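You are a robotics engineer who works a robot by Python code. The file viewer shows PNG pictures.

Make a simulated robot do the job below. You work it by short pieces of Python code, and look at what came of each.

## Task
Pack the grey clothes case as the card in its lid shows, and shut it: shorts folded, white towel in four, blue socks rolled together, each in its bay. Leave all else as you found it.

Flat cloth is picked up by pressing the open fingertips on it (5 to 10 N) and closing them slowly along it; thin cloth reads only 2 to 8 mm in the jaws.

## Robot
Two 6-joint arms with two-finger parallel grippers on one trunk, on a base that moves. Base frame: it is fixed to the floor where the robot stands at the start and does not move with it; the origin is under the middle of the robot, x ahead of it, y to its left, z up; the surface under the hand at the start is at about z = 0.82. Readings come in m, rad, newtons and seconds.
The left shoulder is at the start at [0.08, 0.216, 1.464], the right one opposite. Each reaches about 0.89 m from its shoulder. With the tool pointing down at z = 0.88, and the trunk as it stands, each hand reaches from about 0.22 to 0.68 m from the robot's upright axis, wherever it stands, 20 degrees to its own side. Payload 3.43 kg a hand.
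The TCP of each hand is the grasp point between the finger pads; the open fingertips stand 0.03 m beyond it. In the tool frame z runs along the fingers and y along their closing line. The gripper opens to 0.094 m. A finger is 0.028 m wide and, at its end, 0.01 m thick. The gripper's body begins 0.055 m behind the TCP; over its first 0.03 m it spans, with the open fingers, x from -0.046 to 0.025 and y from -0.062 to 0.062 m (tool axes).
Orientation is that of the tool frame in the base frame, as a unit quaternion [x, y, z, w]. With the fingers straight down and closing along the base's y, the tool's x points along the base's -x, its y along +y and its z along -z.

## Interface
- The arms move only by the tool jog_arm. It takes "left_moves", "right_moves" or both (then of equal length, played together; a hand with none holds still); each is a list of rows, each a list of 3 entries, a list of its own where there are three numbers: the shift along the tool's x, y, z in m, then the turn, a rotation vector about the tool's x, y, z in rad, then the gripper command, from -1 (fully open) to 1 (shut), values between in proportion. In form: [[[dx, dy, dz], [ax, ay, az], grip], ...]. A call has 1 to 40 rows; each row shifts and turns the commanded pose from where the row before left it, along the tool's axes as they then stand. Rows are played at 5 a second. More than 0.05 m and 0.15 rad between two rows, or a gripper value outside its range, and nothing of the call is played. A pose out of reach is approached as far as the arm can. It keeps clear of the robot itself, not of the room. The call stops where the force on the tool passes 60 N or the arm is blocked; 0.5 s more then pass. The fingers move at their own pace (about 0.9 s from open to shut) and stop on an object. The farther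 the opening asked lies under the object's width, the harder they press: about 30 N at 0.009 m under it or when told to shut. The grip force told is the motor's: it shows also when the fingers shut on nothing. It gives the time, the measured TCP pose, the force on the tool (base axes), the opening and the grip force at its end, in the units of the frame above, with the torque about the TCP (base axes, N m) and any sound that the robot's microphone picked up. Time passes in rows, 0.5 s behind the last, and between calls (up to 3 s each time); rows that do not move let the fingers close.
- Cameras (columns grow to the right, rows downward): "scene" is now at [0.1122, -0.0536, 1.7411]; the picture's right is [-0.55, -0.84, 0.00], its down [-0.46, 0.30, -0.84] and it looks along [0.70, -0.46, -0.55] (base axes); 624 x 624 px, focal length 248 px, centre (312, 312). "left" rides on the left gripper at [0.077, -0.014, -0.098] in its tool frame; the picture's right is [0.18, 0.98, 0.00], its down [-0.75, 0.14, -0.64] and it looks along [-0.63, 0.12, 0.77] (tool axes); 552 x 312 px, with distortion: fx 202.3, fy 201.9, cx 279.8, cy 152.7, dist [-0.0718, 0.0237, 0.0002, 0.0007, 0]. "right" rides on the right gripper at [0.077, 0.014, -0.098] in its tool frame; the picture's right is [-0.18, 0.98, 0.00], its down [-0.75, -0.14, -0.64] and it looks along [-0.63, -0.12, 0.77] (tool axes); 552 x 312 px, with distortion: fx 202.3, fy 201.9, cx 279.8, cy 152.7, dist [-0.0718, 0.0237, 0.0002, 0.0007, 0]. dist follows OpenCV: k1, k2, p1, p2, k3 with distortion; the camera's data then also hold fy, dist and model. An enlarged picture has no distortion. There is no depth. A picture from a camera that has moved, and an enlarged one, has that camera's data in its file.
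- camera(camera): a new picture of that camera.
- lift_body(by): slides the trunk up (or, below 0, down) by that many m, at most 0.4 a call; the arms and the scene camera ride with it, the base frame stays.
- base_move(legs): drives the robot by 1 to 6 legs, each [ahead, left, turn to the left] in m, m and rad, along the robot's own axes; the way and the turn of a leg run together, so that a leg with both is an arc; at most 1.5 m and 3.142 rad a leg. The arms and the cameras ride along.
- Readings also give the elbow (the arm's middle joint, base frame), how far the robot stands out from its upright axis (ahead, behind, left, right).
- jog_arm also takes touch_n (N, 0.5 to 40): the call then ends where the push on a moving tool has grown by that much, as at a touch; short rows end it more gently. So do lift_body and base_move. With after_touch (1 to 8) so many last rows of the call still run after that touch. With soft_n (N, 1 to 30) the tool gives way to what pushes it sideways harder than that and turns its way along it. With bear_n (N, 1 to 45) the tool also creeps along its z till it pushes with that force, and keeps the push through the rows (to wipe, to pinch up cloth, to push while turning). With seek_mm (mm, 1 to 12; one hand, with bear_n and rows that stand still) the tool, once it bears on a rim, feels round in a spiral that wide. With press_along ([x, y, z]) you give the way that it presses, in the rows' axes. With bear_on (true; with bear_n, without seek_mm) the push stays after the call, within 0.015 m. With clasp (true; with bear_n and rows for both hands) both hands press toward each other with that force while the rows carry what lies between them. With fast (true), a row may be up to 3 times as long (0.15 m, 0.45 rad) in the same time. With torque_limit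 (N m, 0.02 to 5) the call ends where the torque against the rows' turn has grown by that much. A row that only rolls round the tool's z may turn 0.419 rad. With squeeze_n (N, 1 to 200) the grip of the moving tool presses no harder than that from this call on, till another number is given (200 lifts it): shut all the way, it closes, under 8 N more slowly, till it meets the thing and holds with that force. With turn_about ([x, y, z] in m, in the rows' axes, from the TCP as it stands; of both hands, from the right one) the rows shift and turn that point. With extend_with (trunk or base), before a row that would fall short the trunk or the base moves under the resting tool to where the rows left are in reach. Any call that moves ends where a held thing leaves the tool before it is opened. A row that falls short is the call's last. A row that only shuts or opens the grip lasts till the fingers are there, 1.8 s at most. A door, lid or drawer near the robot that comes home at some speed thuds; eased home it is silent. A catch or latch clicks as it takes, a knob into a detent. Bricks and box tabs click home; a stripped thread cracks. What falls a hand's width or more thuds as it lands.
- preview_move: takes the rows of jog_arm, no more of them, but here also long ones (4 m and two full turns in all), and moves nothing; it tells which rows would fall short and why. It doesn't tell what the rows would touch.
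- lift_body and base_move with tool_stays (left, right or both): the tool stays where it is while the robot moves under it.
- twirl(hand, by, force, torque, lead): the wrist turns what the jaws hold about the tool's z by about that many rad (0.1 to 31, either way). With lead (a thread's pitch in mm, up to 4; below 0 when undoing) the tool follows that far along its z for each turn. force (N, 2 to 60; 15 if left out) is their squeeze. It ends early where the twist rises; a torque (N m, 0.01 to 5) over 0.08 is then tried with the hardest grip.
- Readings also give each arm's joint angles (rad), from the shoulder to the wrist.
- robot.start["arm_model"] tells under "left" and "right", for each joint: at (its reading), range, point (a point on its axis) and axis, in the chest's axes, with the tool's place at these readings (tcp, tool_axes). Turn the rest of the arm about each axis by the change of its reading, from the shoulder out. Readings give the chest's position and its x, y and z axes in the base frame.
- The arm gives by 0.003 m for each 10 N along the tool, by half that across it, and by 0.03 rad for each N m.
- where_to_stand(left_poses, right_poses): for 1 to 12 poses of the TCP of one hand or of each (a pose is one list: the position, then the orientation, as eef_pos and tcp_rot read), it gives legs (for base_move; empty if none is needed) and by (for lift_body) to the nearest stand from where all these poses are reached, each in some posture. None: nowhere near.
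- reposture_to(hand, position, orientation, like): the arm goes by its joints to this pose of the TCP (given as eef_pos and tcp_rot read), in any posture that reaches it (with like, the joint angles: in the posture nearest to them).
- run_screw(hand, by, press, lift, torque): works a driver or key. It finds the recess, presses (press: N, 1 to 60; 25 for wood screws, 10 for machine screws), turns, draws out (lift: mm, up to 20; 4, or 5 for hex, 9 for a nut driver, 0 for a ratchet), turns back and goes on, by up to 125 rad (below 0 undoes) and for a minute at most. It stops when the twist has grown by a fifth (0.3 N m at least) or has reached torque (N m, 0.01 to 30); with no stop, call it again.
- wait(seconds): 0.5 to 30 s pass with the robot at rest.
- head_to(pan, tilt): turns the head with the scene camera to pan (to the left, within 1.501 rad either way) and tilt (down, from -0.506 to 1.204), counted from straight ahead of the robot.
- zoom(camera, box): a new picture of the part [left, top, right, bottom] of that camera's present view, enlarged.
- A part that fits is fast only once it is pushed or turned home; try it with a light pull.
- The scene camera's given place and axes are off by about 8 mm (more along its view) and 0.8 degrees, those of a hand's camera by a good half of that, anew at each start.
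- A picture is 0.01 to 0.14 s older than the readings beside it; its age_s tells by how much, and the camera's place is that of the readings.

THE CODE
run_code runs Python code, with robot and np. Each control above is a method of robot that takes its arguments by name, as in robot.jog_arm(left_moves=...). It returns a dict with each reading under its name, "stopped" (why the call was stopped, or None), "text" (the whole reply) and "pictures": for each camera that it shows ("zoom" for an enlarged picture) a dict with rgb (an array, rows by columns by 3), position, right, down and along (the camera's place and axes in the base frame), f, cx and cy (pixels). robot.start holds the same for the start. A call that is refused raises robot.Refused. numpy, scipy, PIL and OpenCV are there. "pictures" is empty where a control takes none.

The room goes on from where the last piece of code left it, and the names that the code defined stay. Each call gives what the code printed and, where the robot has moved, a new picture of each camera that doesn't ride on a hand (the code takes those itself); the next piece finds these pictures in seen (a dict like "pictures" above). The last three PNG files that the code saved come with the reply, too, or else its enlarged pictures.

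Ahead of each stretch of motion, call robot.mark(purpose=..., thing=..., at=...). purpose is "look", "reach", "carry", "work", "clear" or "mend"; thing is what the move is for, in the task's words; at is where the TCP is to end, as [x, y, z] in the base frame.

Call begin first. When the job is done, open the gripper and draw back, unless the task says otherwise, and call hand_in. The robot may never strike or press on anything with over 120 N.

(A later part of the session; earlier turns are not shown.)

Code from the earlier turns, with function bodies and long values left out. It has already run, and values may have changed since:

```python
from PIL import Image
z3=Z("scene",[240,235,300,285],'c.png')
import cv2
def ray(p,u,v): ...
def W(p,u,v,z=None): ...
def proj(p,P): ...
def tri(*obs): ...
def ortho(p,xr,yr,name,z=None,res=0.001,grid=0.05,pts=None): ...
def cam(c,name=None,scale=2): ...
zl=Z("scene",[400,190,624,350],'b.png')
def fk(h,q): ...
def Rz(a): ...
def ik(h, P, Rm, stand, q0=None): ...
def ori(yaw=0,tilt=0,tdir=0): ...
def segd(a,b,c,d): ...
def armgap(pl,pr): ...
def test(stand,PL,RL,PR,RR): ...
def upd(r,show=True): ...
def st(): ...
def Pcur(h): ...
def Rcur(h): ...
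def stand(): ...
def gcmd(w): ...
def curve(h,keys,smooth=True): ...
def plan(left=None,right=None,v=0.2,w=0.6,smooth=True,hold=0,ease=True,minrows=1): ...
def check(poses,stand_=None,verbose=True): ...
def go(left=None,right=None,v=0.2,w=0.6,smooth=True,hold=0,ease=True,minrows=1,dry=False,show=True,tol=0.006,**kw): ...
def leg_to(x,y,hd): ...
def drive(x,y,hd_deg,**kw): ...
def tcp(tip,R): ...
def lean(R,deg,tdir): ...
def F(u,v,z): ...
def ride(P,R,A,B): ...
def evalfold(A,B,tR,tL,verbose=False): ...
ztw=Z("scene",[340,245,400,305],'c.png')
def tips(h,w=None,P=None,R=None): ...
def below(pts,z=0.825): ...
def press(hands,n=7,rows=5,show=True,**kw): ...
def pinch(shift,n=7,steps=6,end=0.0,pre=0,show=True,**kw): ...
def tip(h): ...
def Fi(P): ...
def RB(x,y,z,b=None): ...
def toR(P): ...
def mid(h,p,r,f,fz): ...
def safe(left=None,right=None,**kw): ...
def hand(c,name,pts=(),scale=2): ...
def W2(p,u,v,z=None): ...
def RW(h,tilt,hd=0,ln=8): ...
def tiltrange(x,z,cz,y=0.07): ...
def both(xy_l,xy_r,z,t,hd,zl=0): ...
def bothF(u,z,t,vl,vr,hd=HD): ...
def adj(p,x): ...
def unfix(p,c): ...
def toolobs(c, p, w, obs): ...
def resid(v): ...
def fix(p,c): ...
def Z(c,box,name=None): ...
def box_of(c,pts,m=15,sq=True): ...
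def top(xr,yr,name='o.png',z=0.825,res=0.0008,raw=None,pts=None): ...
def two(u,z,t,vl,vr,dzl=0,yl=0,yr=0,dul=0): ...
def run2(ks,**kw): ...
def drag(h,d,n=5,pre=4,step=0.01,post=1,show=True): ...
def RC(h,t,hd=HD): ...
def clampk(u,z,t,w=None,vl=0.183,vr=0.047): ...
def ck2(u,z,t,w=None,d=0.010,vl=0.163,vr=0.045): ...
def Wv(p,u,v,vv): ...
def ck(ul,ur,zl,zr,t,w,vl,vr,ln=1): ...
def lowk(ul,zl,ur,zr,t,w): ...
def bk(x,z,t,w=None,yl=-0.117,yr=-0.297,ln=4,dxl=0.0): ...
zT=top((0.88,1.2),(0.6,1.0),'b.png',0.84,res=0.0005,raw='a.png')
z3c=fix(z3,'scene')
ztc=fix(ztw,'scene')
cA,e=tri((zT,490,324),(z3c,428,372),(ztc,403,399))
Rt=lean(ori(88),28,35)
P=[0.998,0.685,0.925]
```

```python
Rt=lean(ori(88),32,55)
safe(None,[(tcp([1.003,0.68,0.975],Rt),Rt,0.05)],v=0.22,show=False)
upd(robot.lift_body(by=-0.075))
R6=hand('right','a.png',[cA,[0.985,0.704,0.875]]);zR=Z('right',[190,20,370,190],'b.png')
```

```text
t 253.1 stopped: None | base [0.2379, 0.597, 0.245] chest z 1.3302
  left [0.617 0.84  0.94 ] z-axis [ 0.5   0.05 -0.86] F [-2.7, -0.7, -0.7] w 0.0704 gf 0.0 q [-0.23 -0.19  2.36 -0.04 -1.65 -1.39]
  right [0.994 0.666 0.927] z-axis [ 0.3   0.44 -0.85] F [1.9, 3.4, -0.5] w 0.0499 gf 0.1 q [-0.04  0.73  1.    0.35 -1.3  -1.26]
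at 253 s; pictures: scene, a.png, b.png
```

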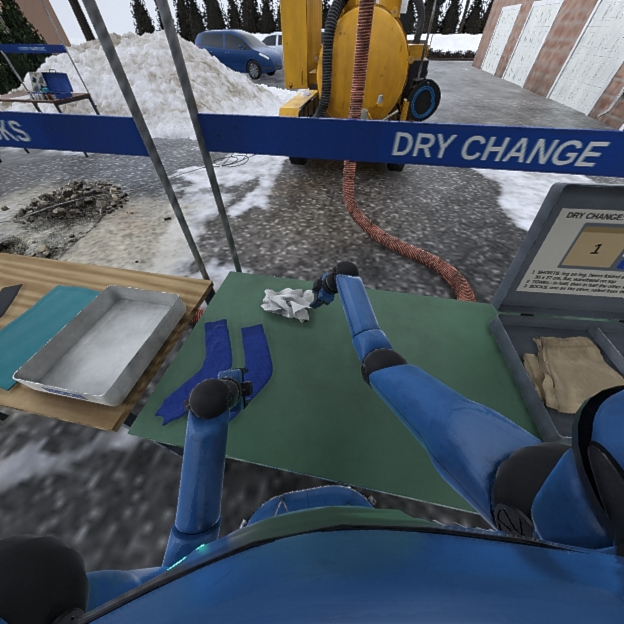

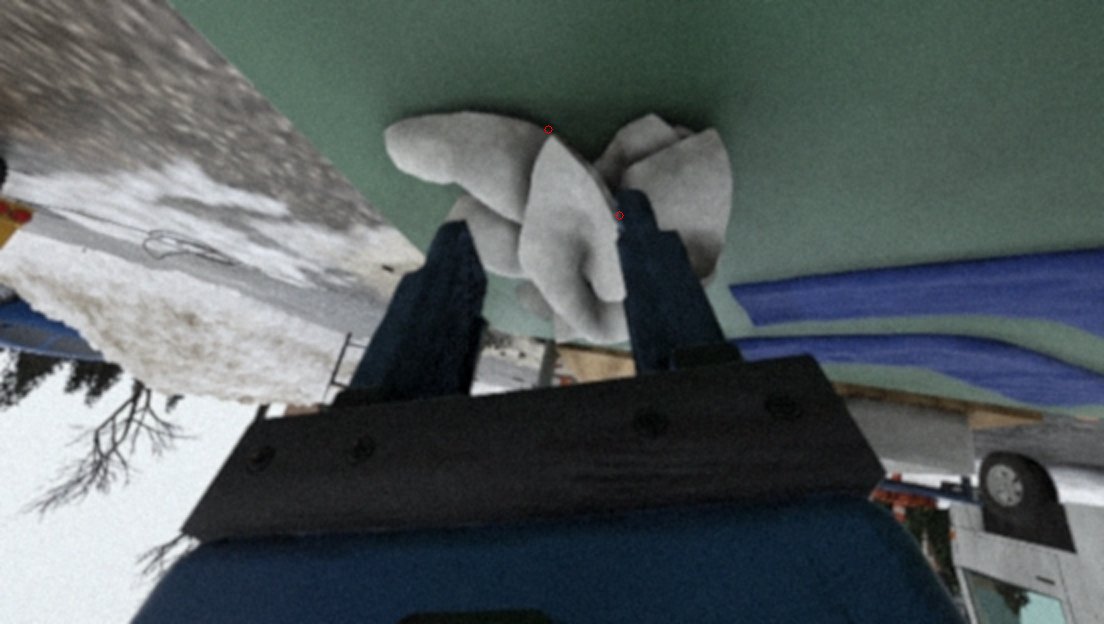

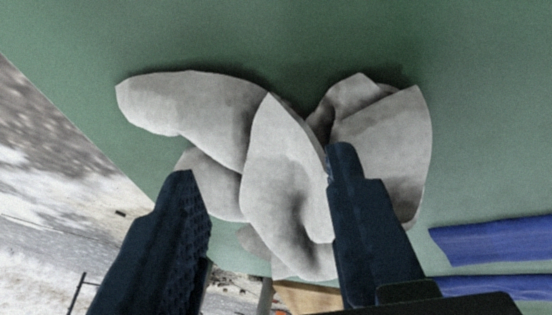

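```python
P=np.array([1.007,0.702,0.854])
safe(None,[(tcp(P+[-0.003,-0.008,0.02],Rt),Rt,0.05),(tcp(P,Rt),Rt,0.05)],v=0.07,show=False)
R6=hand('right','a.png')
safe(None,[(tcp(P+[0.003,0,-0.002],Rt),Rt,0.0)],ease=False,minrows=5,hold=3)
R6=hand('right','b.png')
```

```text
t 256.0 stopped: None | base [0.2378, 0.597, 0.245] chest z 1.3302
  left [0.617 0.84  0.94 ] z-axis [ 0.5   0.05 -0.86] F [-2.6, -0.7, -0.5] w 0.0704 gf 0.1 q [-0.23 -0.19  2.36 -0.04 -1.64 -1.39]
  right [1.001 0.69  0.877] z-axis [ 0.3   0.43 -0.85] F [3.2, -1.0, -0.3] w 0.0 gf 23.1 q [-0.08  0.81  0.7   0.36 -1.08 -1.31]
at 256 s; pictures: scene, a.png, b.png
```

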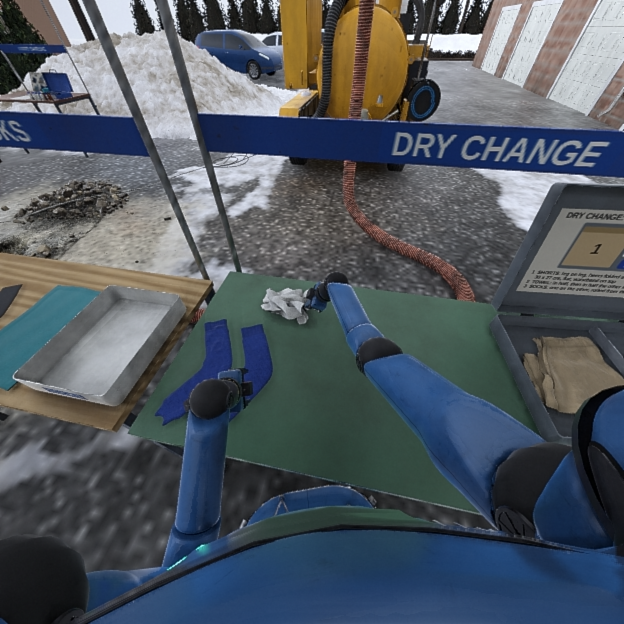

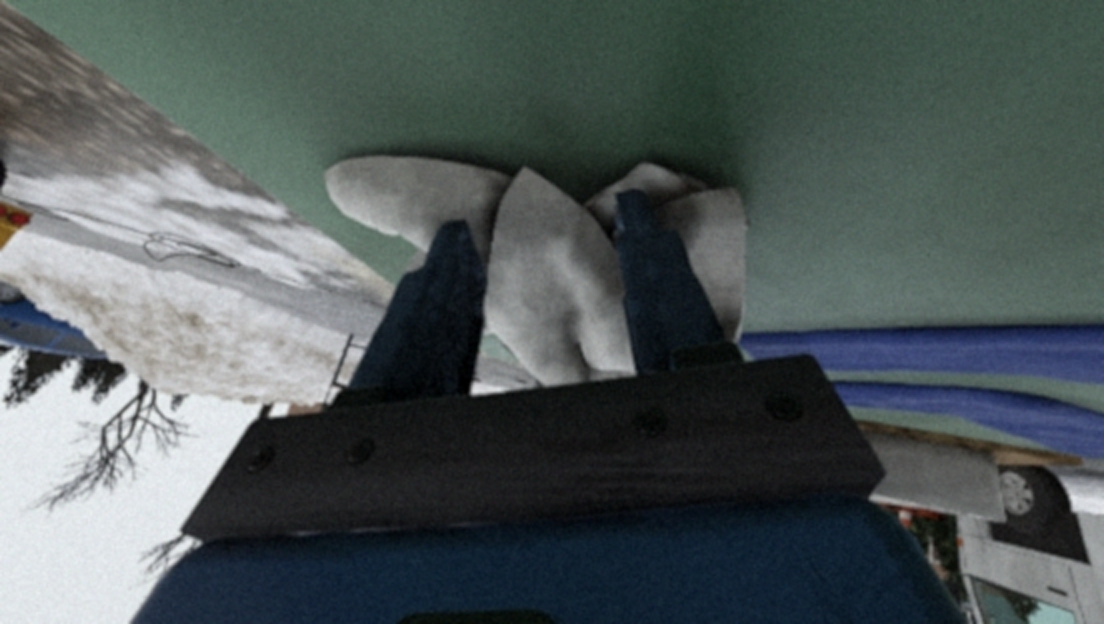

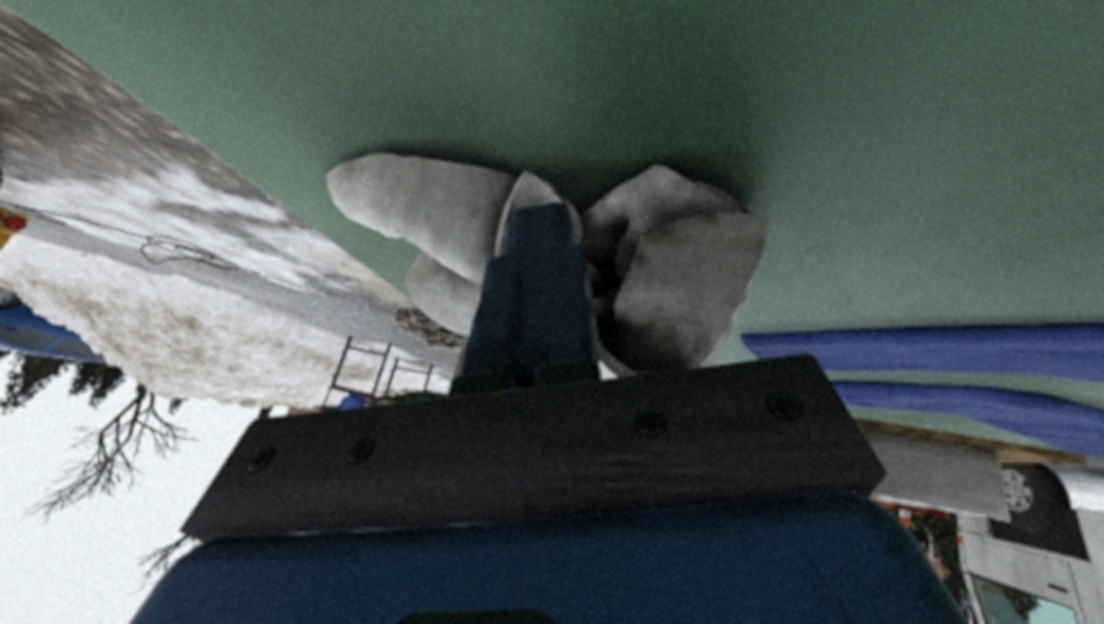

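```python
print(tri((zR,271,93),(R6,527/2,172/2)),tri((zR,271,93),(zT,490,324),(z3c,428,372)))
zT2=Z('scene',[270,270,340,340],'a.png');zR2=Z('right',[210,60,390,200],'b.png')
print(tip('right'))
```

```text
(array([1.037, 0.728, 0.804]), [0.0018395127026711734, 0.0018395127026710324]) (array([1.012, 0.681, 0.852]), [0.00047654977774785624, 0.0004558988061550768, 0.0008547825658658045])
[1.01  0.703 0.852]
at 256 s; pictures: a.png, b.png
```

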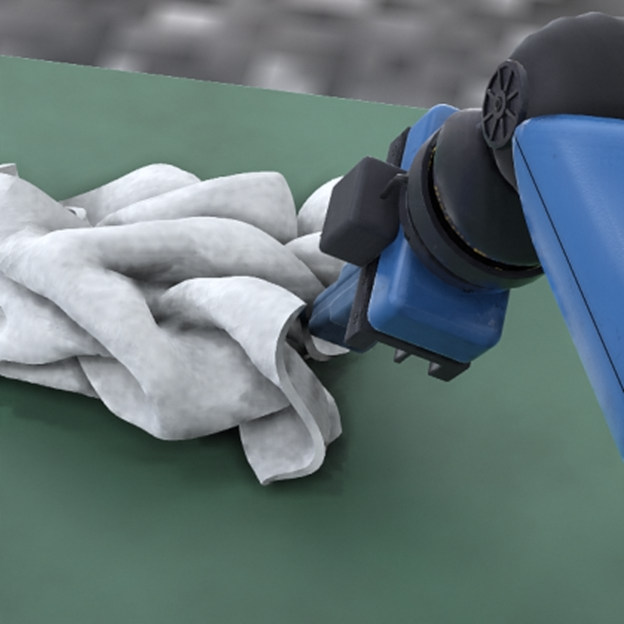

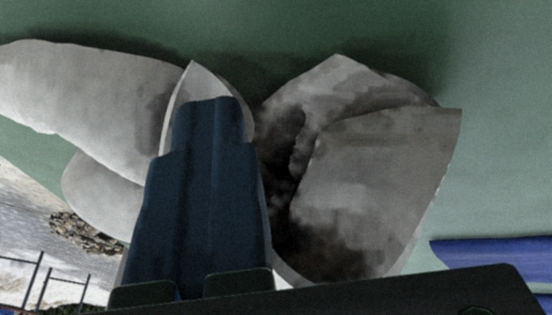

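```python
robot.mark(purpose="mend",thing="white towel",at=[1.0,0.69,0.85])
Rt2=ori(10,28,10)
safe(None,[(tcp([1.006,0.69,0.885],Rt),Rt,0.03),(tcp([0.995,0.675,0.915],Rt2),Rt2,0.06)],v=0.1,w=0.7)
R6=hand('right','a.png');zT2=Z('scene',[260,270,340,350],'b.png');zR2=Z('right',[170,0,420,170],'c.png')
```

```text
t 258.9 stopped: None | base [0.2378, 0.597, 0.245] chest z 1.3302
  left [0.617 0.84  0.94 ] z-axis [ 0.5   0.05 -0.86] F [-2.6, -0.7, -0.5] w 0.0704 gf 0.1 q [-0.23 -0.19  2.36 -0.04 -1.64 -1.39]
  right [0.981 0.672 0.942] z-axis [ 0.46  0.09 -0.88] F [2.2, 0.5, -0.9] w 0.0582 gf 0.0 q [-0.2   0.68  1.16 -0.12 -1.37  0.26]
at 259 s; pictures: scene, a.png, b.png, c.png
```

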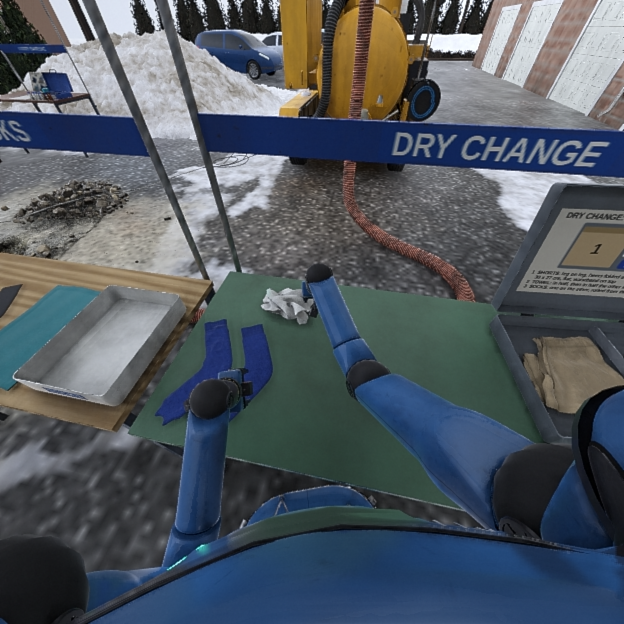

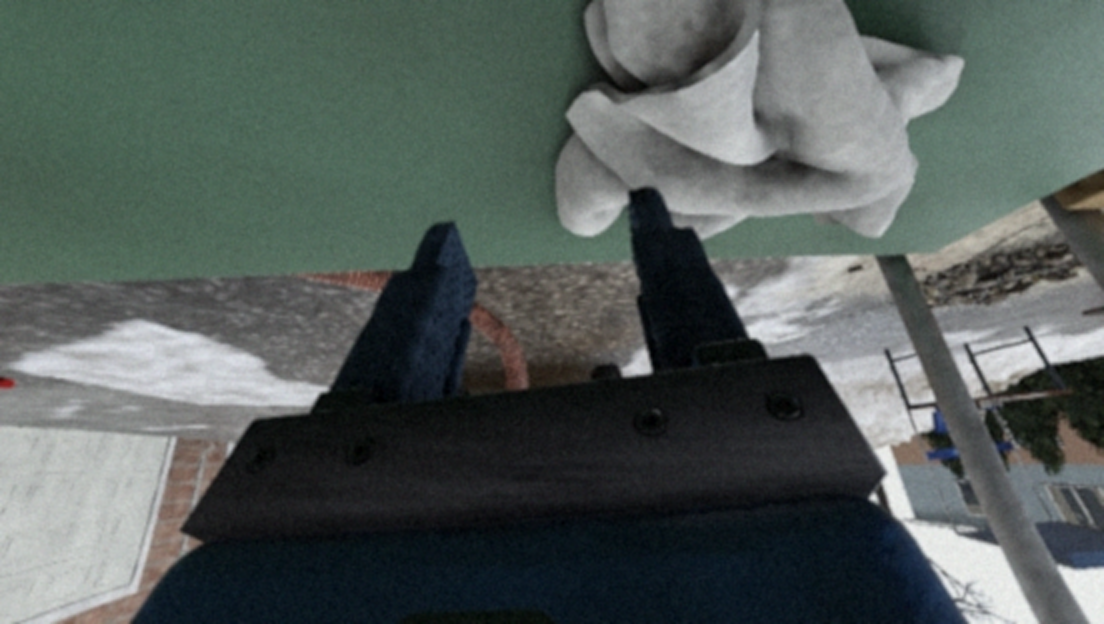

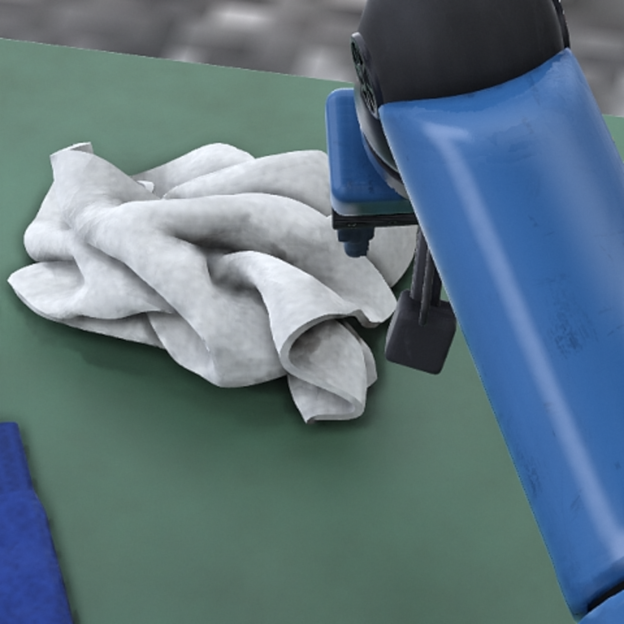

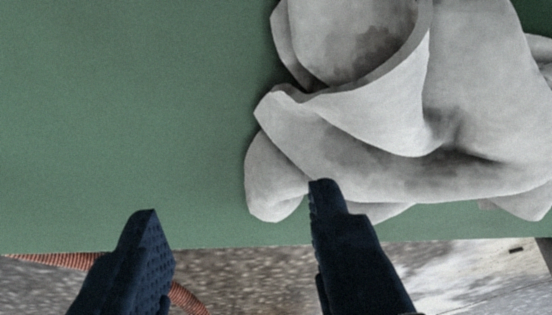

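```python
cA,e=tri((zR2,254,113),(zT2,397,302));print(cA,e,tri((zR2,272,88),(zT2,372,322)))
Rt3=lean(ori(10,26,10),10,100)
P=np.array([cA[0]-0.008,cA[1]+0.016,0.842])
safe(None,[(tcp(P+[-0.006,-0.006,0.03],Rt3),Rt3,0.06),(tcp(P,Rt3),Rt3,0.06)],v=0.07)
R6=hand('right','a.png',[cA]);zT2=Z('scene',[260,270,340,350],'b.png')
```

```text
[1.02  0.691 0.829] [0.0006731496109970576, 0.0006731496109967686] (array([1.037, 0.707, 0.792]), [0.00029827586246950247, 0.00029827586246941536])
t 260.8 stopped: None | base [0.2378, 0.597, 0.245] chest z 1.3303
  left [0.617 0.84  0.94 ] z-axis [ 0.5   0.05 -0.86] F [-2.6, -0.8, -0.6] w 0.0704 gf 0.2 q [-0.23 -0.19  2.36 -0.04 -1.64 -1.39]
  right [1.    0.7   0.868] z-axis [ 0.41  0.22 -0.89] F [0.9, 0.0, -0.1] w 0.0582 gf 0.3 q [-0.18  0.8   0.71  0.04 -1.03  0.27]
at 261 s; pictures: scene, a.png, b.png
```

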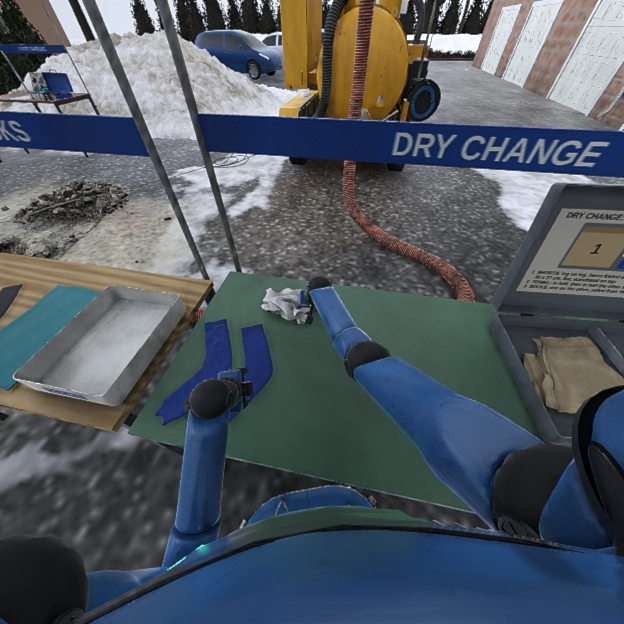

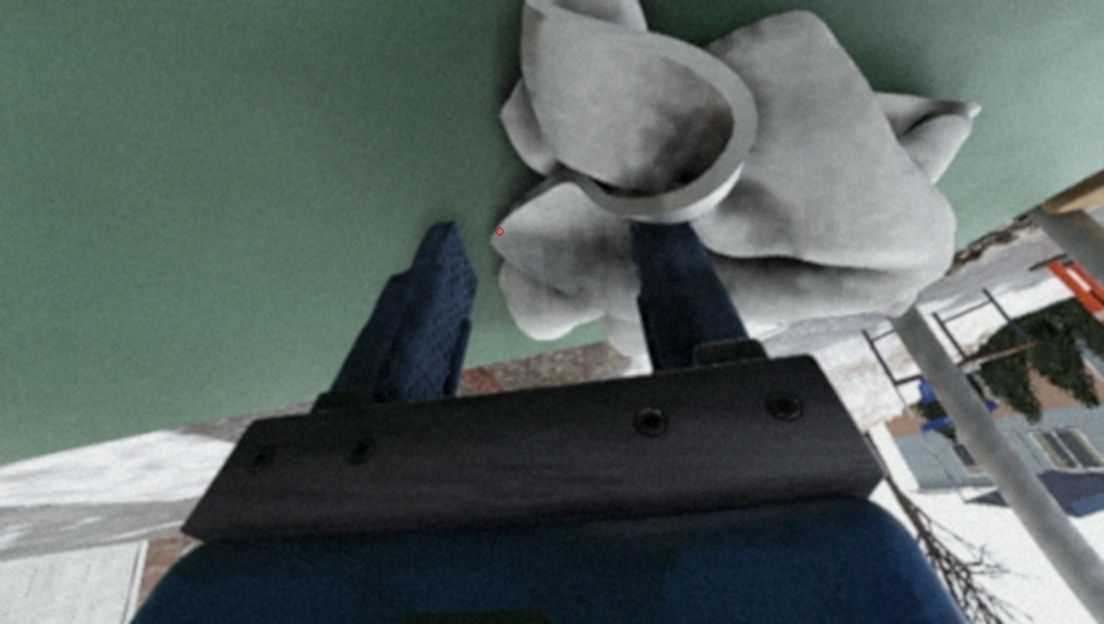

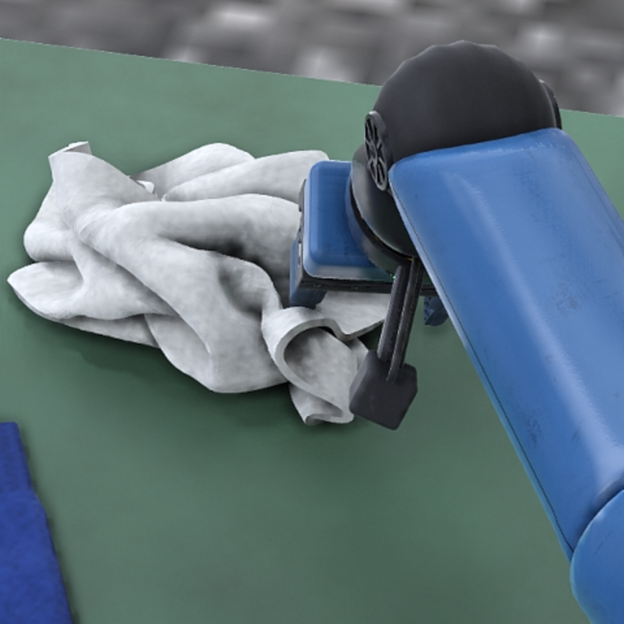

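```python
p=tip('right');ty=Rt3[:,1]
safe(None,[(tcp(p+[0,0,-0.007],Rt3),Rt3,0.058)],v=0.05,show=False)
safe(None,[(tcp(p+[0,0,-0.008]+ty*[1,1,0]*0.016,Rt3),Rt3,0.0)],ease=False,minrows=6,hold=3)
R6=hand('right','a.png')
```

```text
t 263.2 stopped: None | base [0.2378, 0.597, 0.245] chest z 1.3303
  left [0.617 0.84  0.94 ] z-axis [ 0.5   0.05 -0.86] F [-1.5, -0.1, -0.7] w 0.0704 gf 0.1 q [-0.23 -0.19  2.36 -0.04 -1.64 -1.39]
  right [0.998 0.715 0.861] z-axis [ 0.4   0.23 -0.89] F [1.7, -1.9, 4.3] w 0.0045 gf 9.8 q [-0.2   0.84  0.61  0.04 -0.97  0.3 ]
at 263 s; pictures: scene, a.png
```

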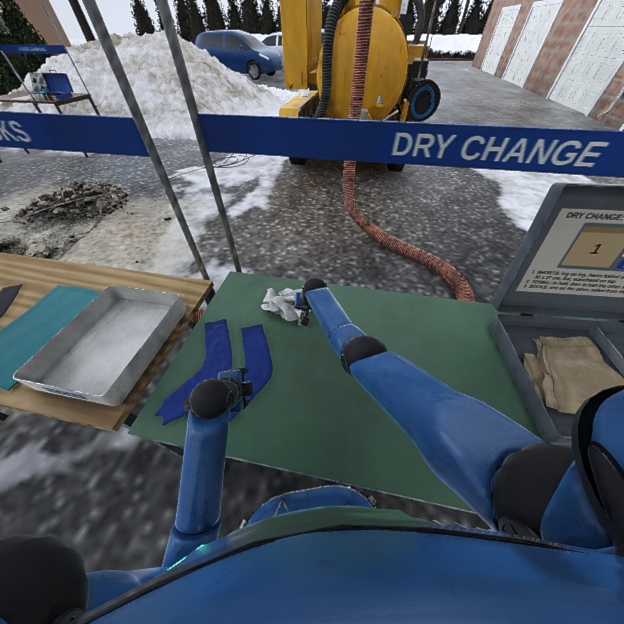

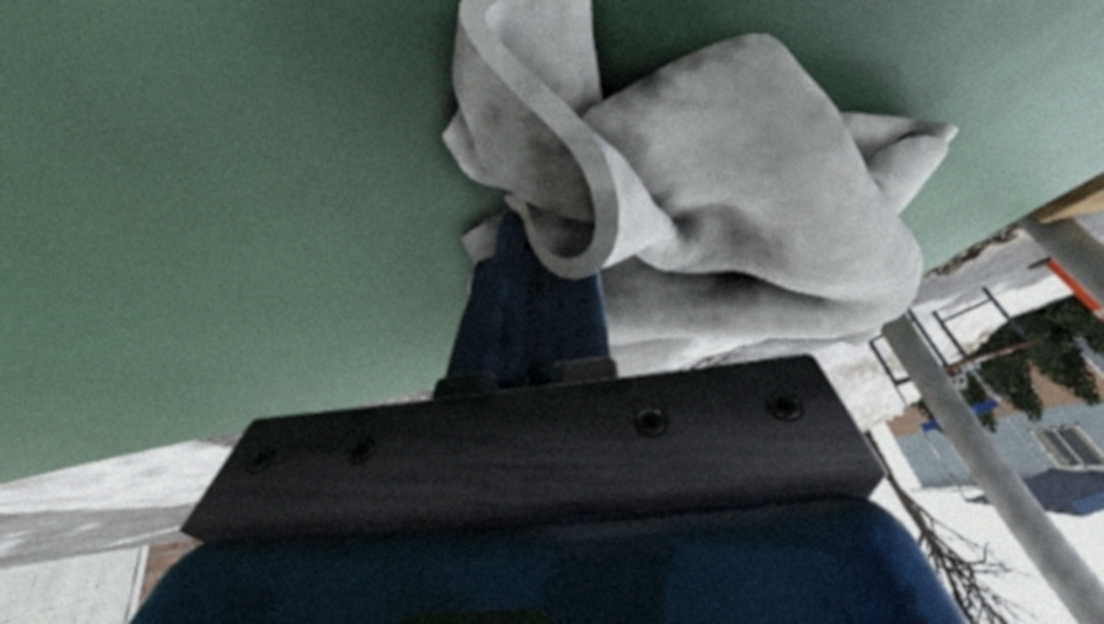

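```python
robot.mark(purpose="carry",thing="white towel",at=[0.85,0.55,1.40])
upd(robot.lift_body(by=0.15))
R6=hand('right','a.png');zT2=Z('scene',[250,260,370,380],'b.png')
```

```text
t 265.6 stopped: None | base [0.2378, 0.597, 0.245] chest z 1.4811
  left [0.617 0.839 1.089] z-axis [ 0.5   0.05 -0.86] F [-1.4, -1.0, 1.1] w 0.0704 gf 0.1 q [-0.23 -0.19  2.36 -0.04 -1.64 -1.38]
  right [0.998 0.715 1.008] z-axis [ 0.4   0.23 -0.89] F [1.5, 0.3, -1.1] w 0.0042 gf 9.1 q [-0.2   0.85  0.6   0.04 -0.96  0.3 ]
at 266 s; pictures: scene, a.png, b.png
```

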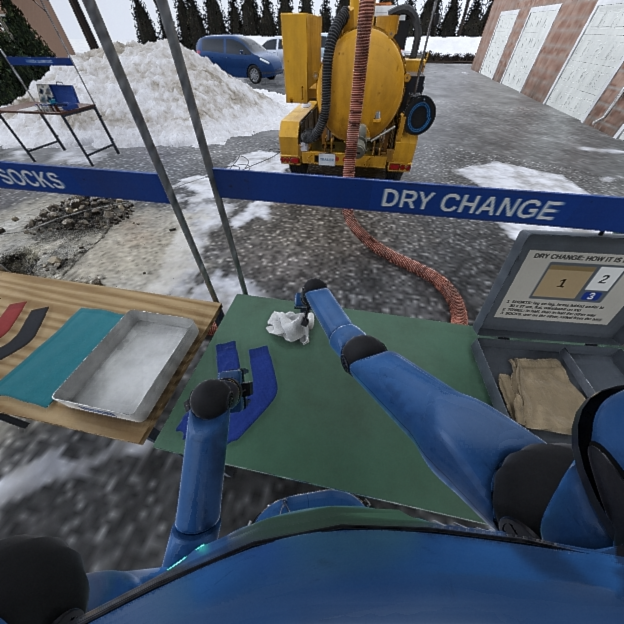

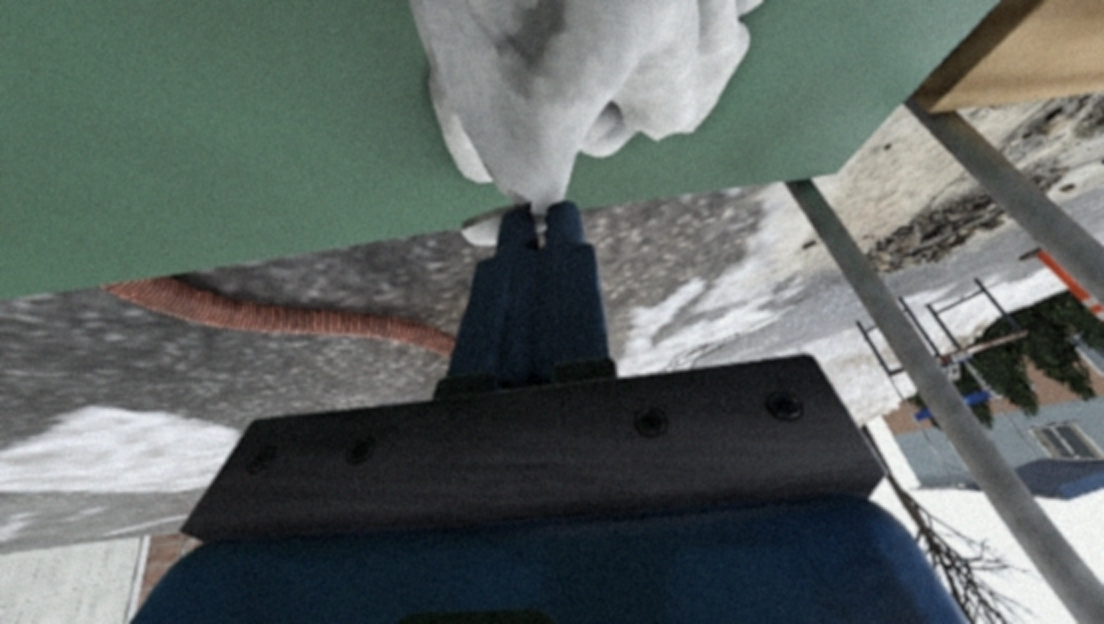

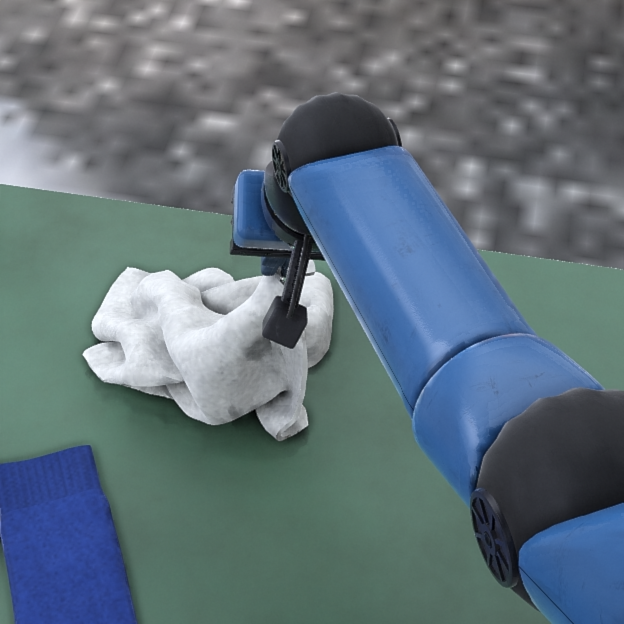

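```python
Ra=ori(14,42,14);Rb=ori(10,62,10)
safe(None,[(tcp([1.0,0.69,1.18],Ra),Ra,None),(tcp([0.97,0.62,1.35],Rb),Rb,None),(tcp([0.95,0.55,1.40],Rb),Rb,None)],v=0.2,hold=3)
R6=hand('right','a.png');zT2=Z('scene',[260,180,440,360],'b.png');L6=hand('left','c.png')
```

```text
t 270.0 stopped: None | base [0.2378, 0.597, 0.245] chest z 1.4811
  left [0.617 0.84  1.09 ] z-axis [ 0.5   0.05 -0.86] F [-0.8, -1.1, 1.4] w 0.0704 gf 0.1 q [-0.23 -0.19  2.36 -0.04 -1.64 -1.38]
  right [0.924 0.547 1.415] z-axis [ 0.87  0.15 -0.48] F [1.6, 2.5, -1.0] w 0.0038 gf 8.0 q [-0.03  0.68  2.14 -0.1  -1.75  0.03]
at 271 s; pictures: scene, a.png, b.png, c.png
```

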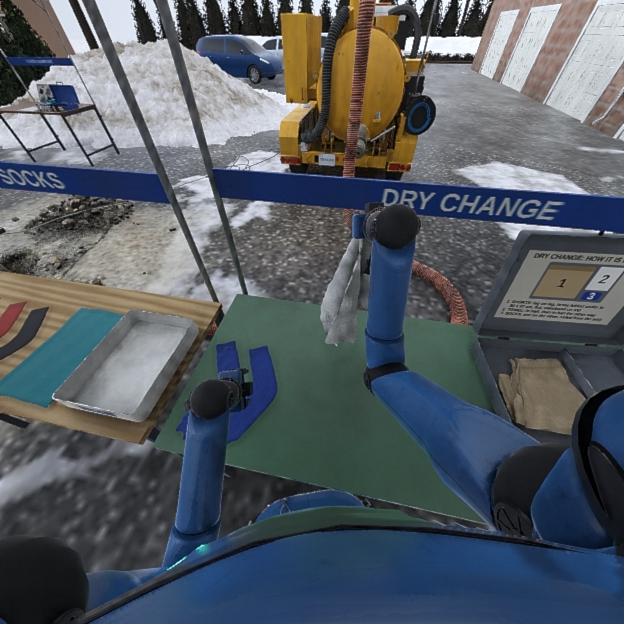

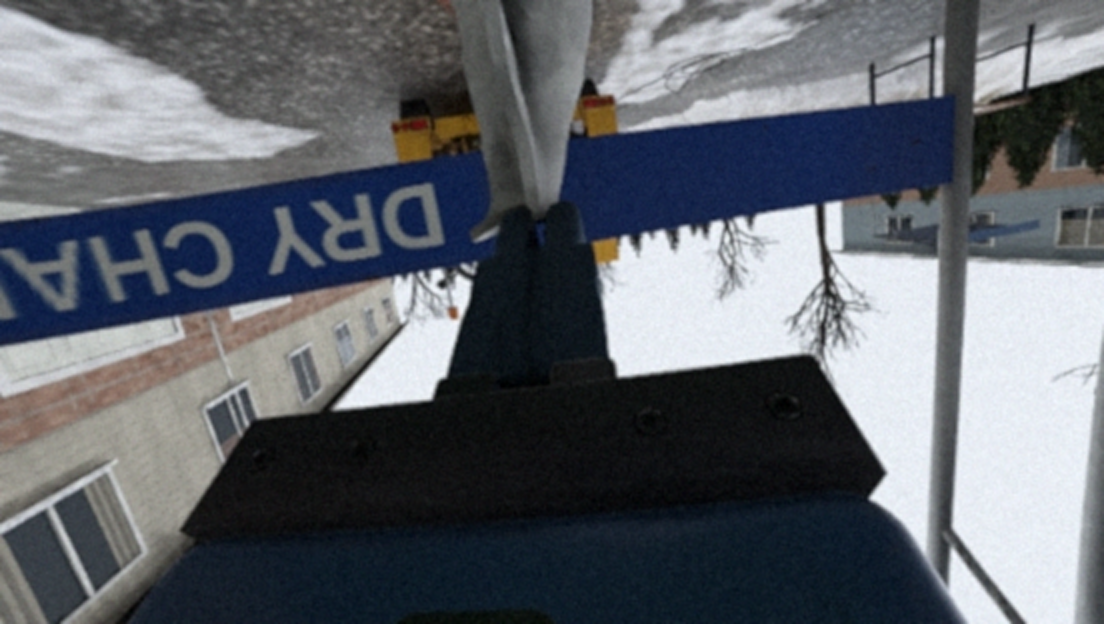

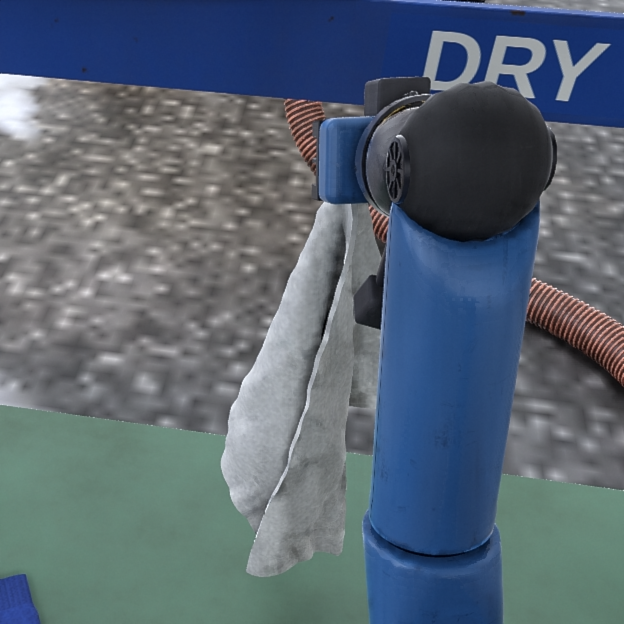

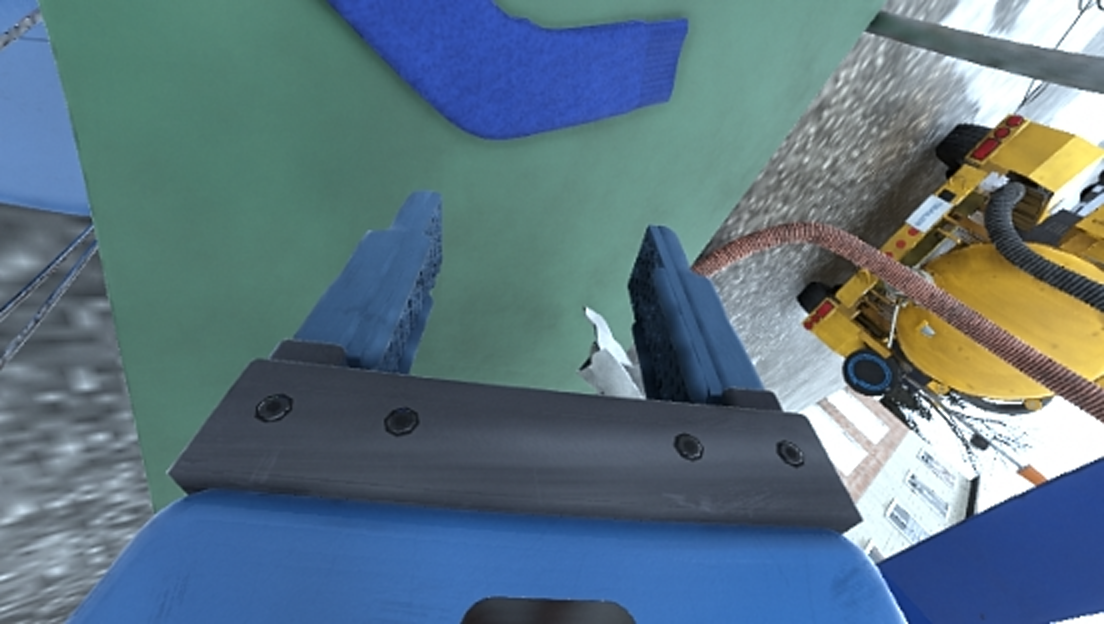

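```python
zL=Z('left',[265,135,345,205],'a.png');zT3=Z('scene',[305,290,375,360],'b.png')
for q in[(585,308),(581,370)]: print(q,tri((L6,q[0]/2,q[1]/2),(zT2,247,572)))
```

```text
(585, 308) (array([0.927, 0.597, 0.864]), [0.001789974226902057, 0.0017899742269019716])
(581, 370) (array([0.855, 0.598, 0.966]), [0.004870666401048364, 0.004870666401048609])
at 274 s; pictures: a.png, b.png
```

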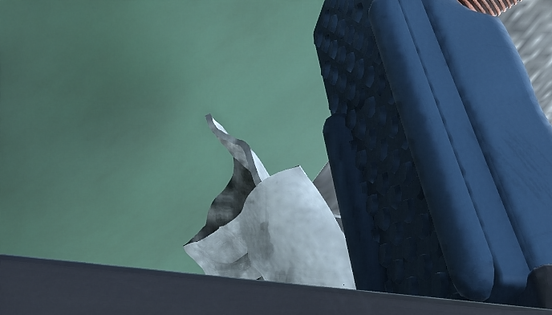

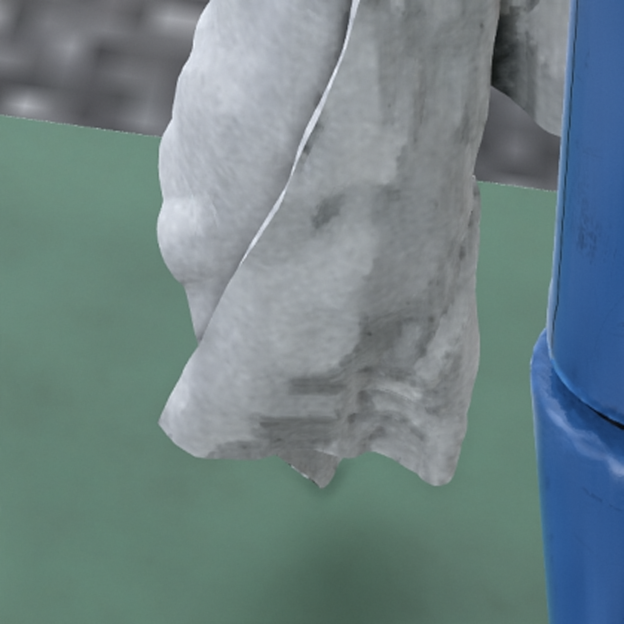

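```python
pt=tip('right');print(pt)
X,e=tri((zL,207,114),(zT3,322,487));print('C',X,e,np.linalg.norm(X-pt))
for q in[(184,244),(300,166)]:
    X,e=tri((zL,*q),(zT3,161,423));print('B',q,X,e,np.linalg.norm(X-pt))
X,e=tri((zL,300,166),(zT3,170,272));print('bulge',X,e)
# card proportions, rectified in the lid's plane
zcard=fix(zl,'scene')
o_=np.array([1.05,0,0.88]);n_=np.array([np.cos(np.radians(15)),0,-np.sin(np.radians(15))])
def Wp(p,u,v):
    o,d=ray(p,u,v);return o+d*((o_-o)@n_)/(d@n_)
q=[Wp(zcard,*a) for a in[(215,229),(340,255),(294,342),(176,315),(353,258),(425,273),(385,335),(316,318)]]
D=lambda a,b:np.linalg.norm(q[a]-q[b])
s=0.30/D(0,1);print('shorts',D(0,1)*s,D(1,2)*s,'towel',D(4,5)*s,D(5,6)*s)
```

```text
[0.95  0.551 1.401]
C [0.945 0.556 0.852] [0.0004979474696604003, 0.0004979474696606266] 0.5495448795484832
B (184, 244) [0.835 0.621 0.998] [0.028520630151435813, 0.028520630151435446] 0.42519109260622223
B (300, 166) [0.894 0.632 0.963] [0.0007822596624666606, 0.0007822596624667342] 0.4488038269685816
bulge [0.944 0.621 0.963] [0.028220534269386432, 0.028220534269386654]
shorts 0.29999999999999993 0.25425710474316604 towel 0.15874662024703687 0.17576090988169488
at 274 s; pictures: none, as the robot has not moved
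```

```python
zL=Z('left',[265,135,345,205],'a.png');zT3=Z('scene',[305,290,375,360],'b.png')
for a,c in[((300,166),(161,423)),((262,182),(205,457)),((245,200),(275,457)),((184,244),(440,485)),((335,215),(205,335))]: print(a,c,tri((zL,*a),(zT3,*c)))
```

```text
(300, 166) (161, 423) (array([0.894, 0.632, 0.963]), [0.0007702066996049145, 0.0007702066996050259])
(262, 182) (205, 457) (array([0.884, 0.613, 0.955]), [0.0007096739823874072, 0.0007096739823873415])
(245, 200) (275, 457) (array([0.895, 0.583, 0.945]), [0.0015022013560386251, 0.0015022013560385713])
(184, 244) (440, 485) (array([0.904, 0.509, 0.919]), [0.0005816626457127217, 0.0005816626457124775])
(335, 215) (205, 335) (array([0.92 , 0.615, 0.987]), [0.003299916077468003, 0.00329991607746807])
at 278 s; pictures: a.png, b.png
```

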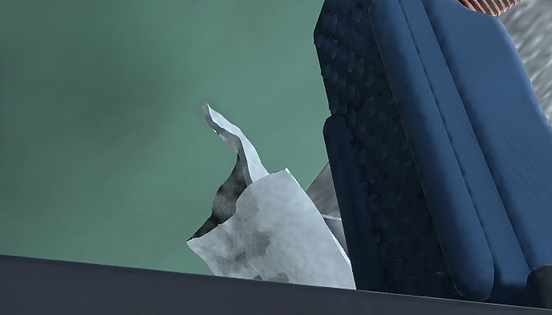

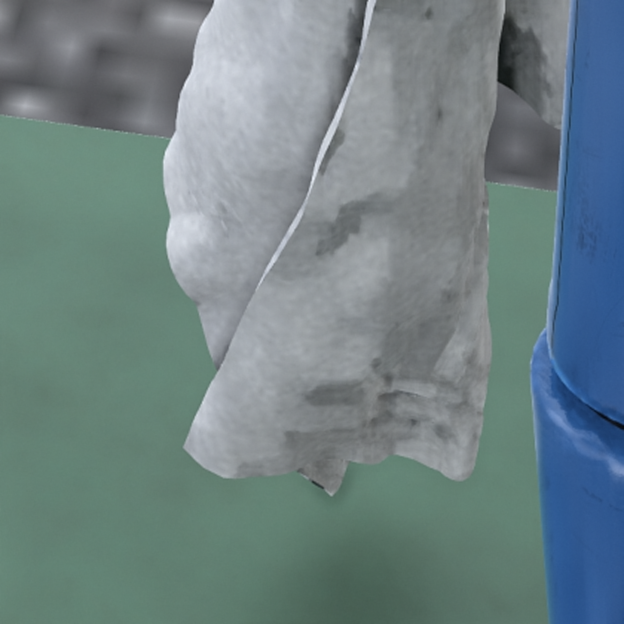

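```python
robot.mark(purpose="reach",thing="white towel",at=[0.885,0.63,0.99])
RB_=lean(ori(-90+28),60,-62)
print(RB_)
Pg=np.array([0.897,0.605,0.972])
pre=Pg-0.085*RB_[:,2]
test(stand(),tcp(Pg,RB_),RB_,Pcur('right'),Rcur('right'))
go([(tcp(pre,RB_),RB_,0.07)],dry=True)
safe([(tcp(pre,RB_),RB_,0.07)],v=0.18)
L6=hand('left','a.png');zT3=Z('scene',[295,280,385,370],'b.png')
```

```text
[[-0.235  0.883  0.407]
 [ 0.441  0.469 -0.765]
 [-0.866 -0.    -0.5  ]]
(0.2378, 0.597, 0.245, 1.4811) errL 0.000 errR 0.000 gap 0.33 elbow z 1.21 1.22
    [-0.321  0.634  0.     0.662  1.118 -0.95  -1.543] [-0.035  0.684  0.     2.133 -0.098 -1.744  0.033]
left rows 10 max err 0.000 at 6 min elbow z 1.12 max dq 0.20 end q [-0.2   0.44  1.13  1.   -1.19 -1.34]
min arm gap 0.35 at 5
every row is in reach
t 280.6 stopped: None | base [0.2378, 0.597, 0.245] chest z 1.4811
  left [0.85  0.693 1.031] z-axis [ 0.4  -0.76 -0.5 ] F [-1.8, 1.4, 0.4] w 0.0704 gf 0.0 q [-0.2   0.44  1.14  1.   -1.2  -1.33]
  right [0.923 0.546 1.415] z-axis [ 0.87  0.15 -0.48] F [1.3, 1.6, -1.9] w 0.0038 gf 8.0 q [-0.03  0.68  2.14 -0.1  -1.75  0.03]
at 281 s; pictures: scene, a.png, b.png
```

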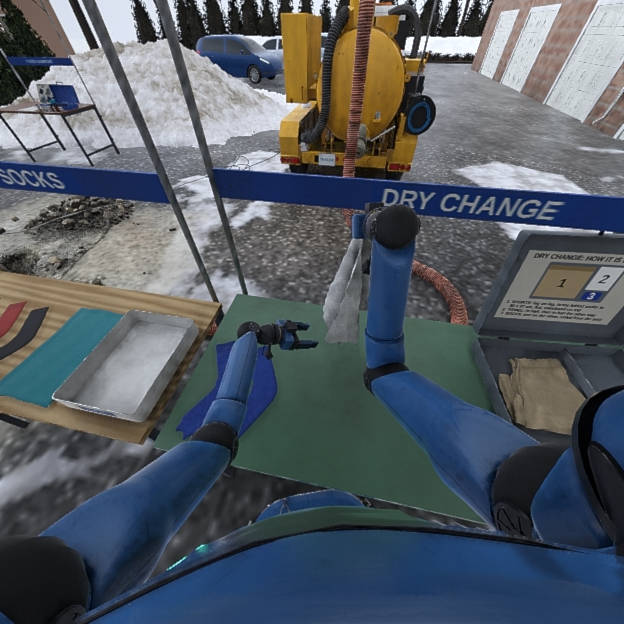

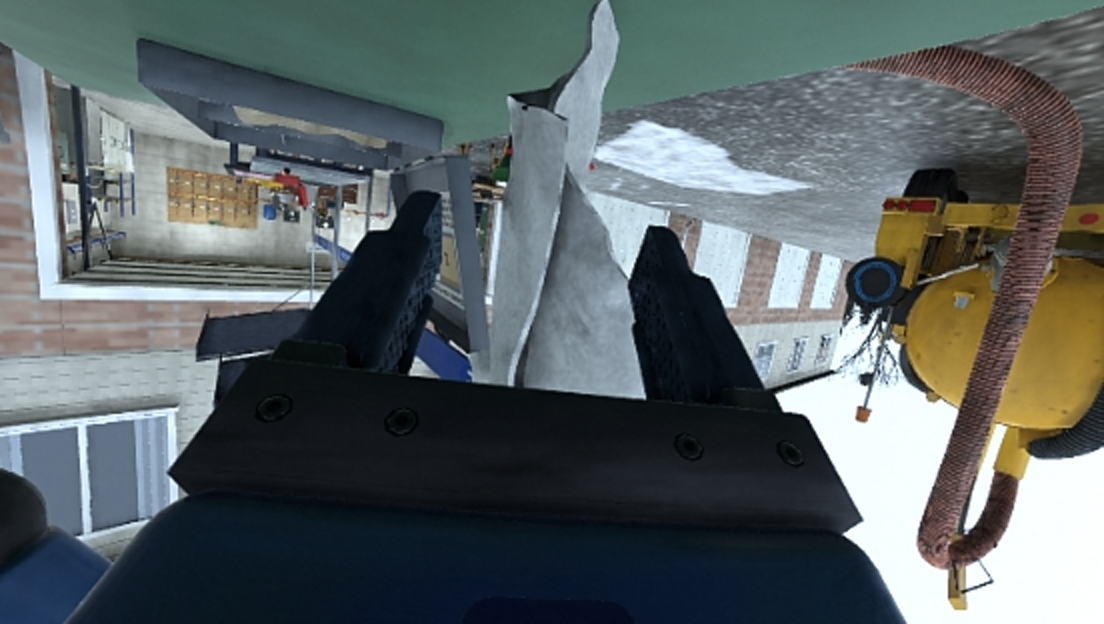

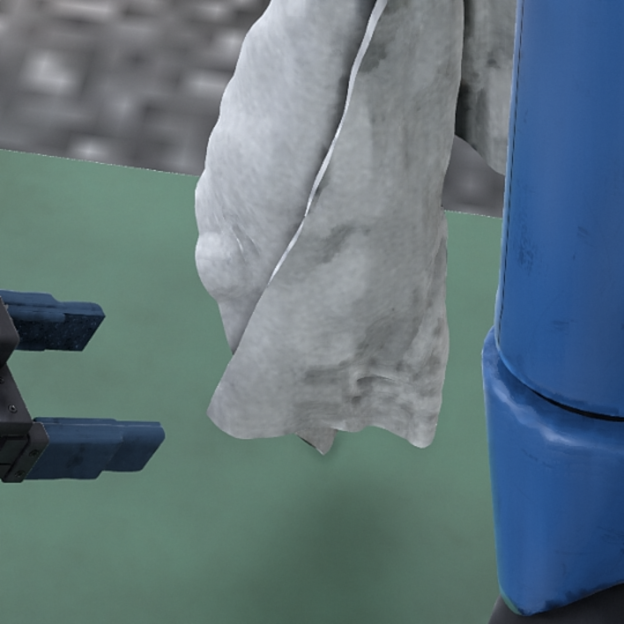

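```python
Bc_,e=tri((L6,567/2,121/2),(zT3,207,411));print(Bc_,e)
def on_line(pa,ua,pb,l1,l2):
    o,d1=ray(pb,*l1);_,d2=ray(pb,*l2);n=np.cross(d1,d2);o2,d=ray(pa,*ua);return o2+d*((o-o2)@n)/(d@n)
E1=on_line(L6,(562/2,180/2),zT3,(207,411),(262,292));E2=on_line(L6,(552/2,245/2),zT3,(207,411),(262,292));print(E1,E2)
E3=tri((L6,524/2,108/2),(zT3,240,438));print(E3)
up=(E1-Bc_)/np.linalg.norm(E1-Bc_)
Pg=Bc_+up*0.005+RB_[:,2]*0.036-RB_[:,1]*0.004;print(Pg)
safe([(tcp(Pg-0.045*RB_[:,2],RB_),RB_,0.06),(tcp(Pg,RB_),RB_,0.055)],v=0.1)
L6=hand('left','a.png');zT3=Z('scene',[295,280,385,370],'b.png')
```

```text
[0.892 0.625 0.956] [0.0013715903234607452, 0.0013715903234607731]
[0.902 0.615 0.983] [0.908 0.606 1.017]
(array([0.879, 0.606, 0.951]), [0.0006495874343019173, 0.0006495874343024689])
[0.905 0.594 0.943]
left rows 7 max err 0.006 at 7 min elbow z 1.17 max dq 0.37 end q [-0.34  0.81  0.22  1.32 -0.82 -1.85]
min arm gap 0.31 at 7
left hand would fall short: row 7 (row 7: the arm is stretched; short by 0.011 m and 0.0 rad; the last pose is in reach with the trunk moved by -0.1 m; with extend_with the robot looks for a place from which the rows are in reach)
Traceback (most recent call last):
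  File "code102", line 8, in <module>
    safe([(tcp(Pg-0.045*RB_[:,2],RB_),RB_,0.06),(tcp(Pg,RB_),RB_,0.055)],v=0.1)
    ~~~~^^^^^^^^^^^^^^^^^^^^^^^^^^^^^^^^^^^^^^^^^^^^^^^^^^^^^^^^^^^^^^^^^^^^^^^
  File "code28", line 12, in safe
    check(poses);print(t);raise Exception('not played')
                          ^^^^^^^^^^^^^^^^^^^^^^^^^^^^^
Exception: not played
at 281 s; pictures: scene
```

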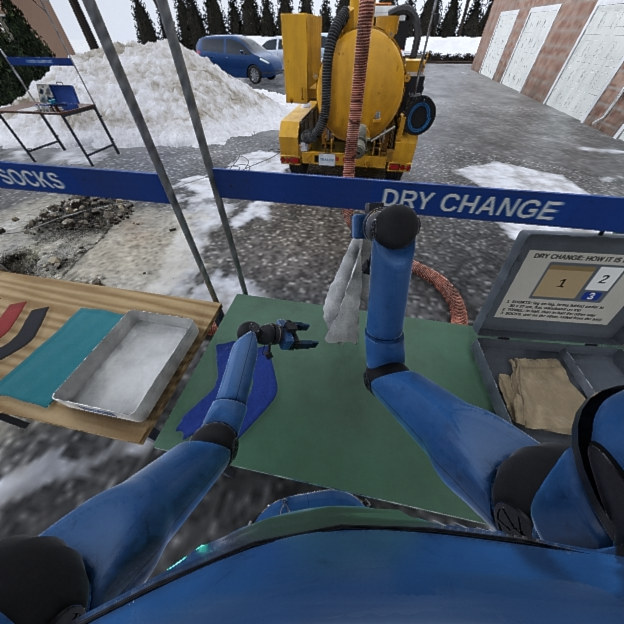

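```python
import inspect
st()
```

```text
t 280.6 stopped: None | base [0.2378, 0.597, 0.245] chest z 1.4811
  left [0.85  0.693 1.031] z-axis [ 0.4  -0.76 -0.5 ] F [-1.8, 1.4, 0.4] w 0.0704 gf 0.0 q [-0.2   0.44  1.14  1.   -1.2  -1.33]
  right [0.923 0.546 1.415] z-axis [ 0.87  0.15 -0.48] F [1.3, 1.6, -1.9] w 0.0038 gf 8.0 q [-0.03  0.68  2.14 -0.1  -1.75  0.03]
at 281 s; pictures: none, as the robot has not moved
```

```python
ps=fix(robot.camera(camera='scene')['pictures']['scene'],'scene')
Image.fromarray(cv2.resize(ps['rgb'],None,fx=2,fy=2,interpolation=cv2.INTER_CUBIC)).save('s.png')
pl=hand('left','l.png',[Bc_,tip('left')]);pr=hand('right','r.png')
```

```text
at 281 s; pictures: s.png, l.png, r.png
```

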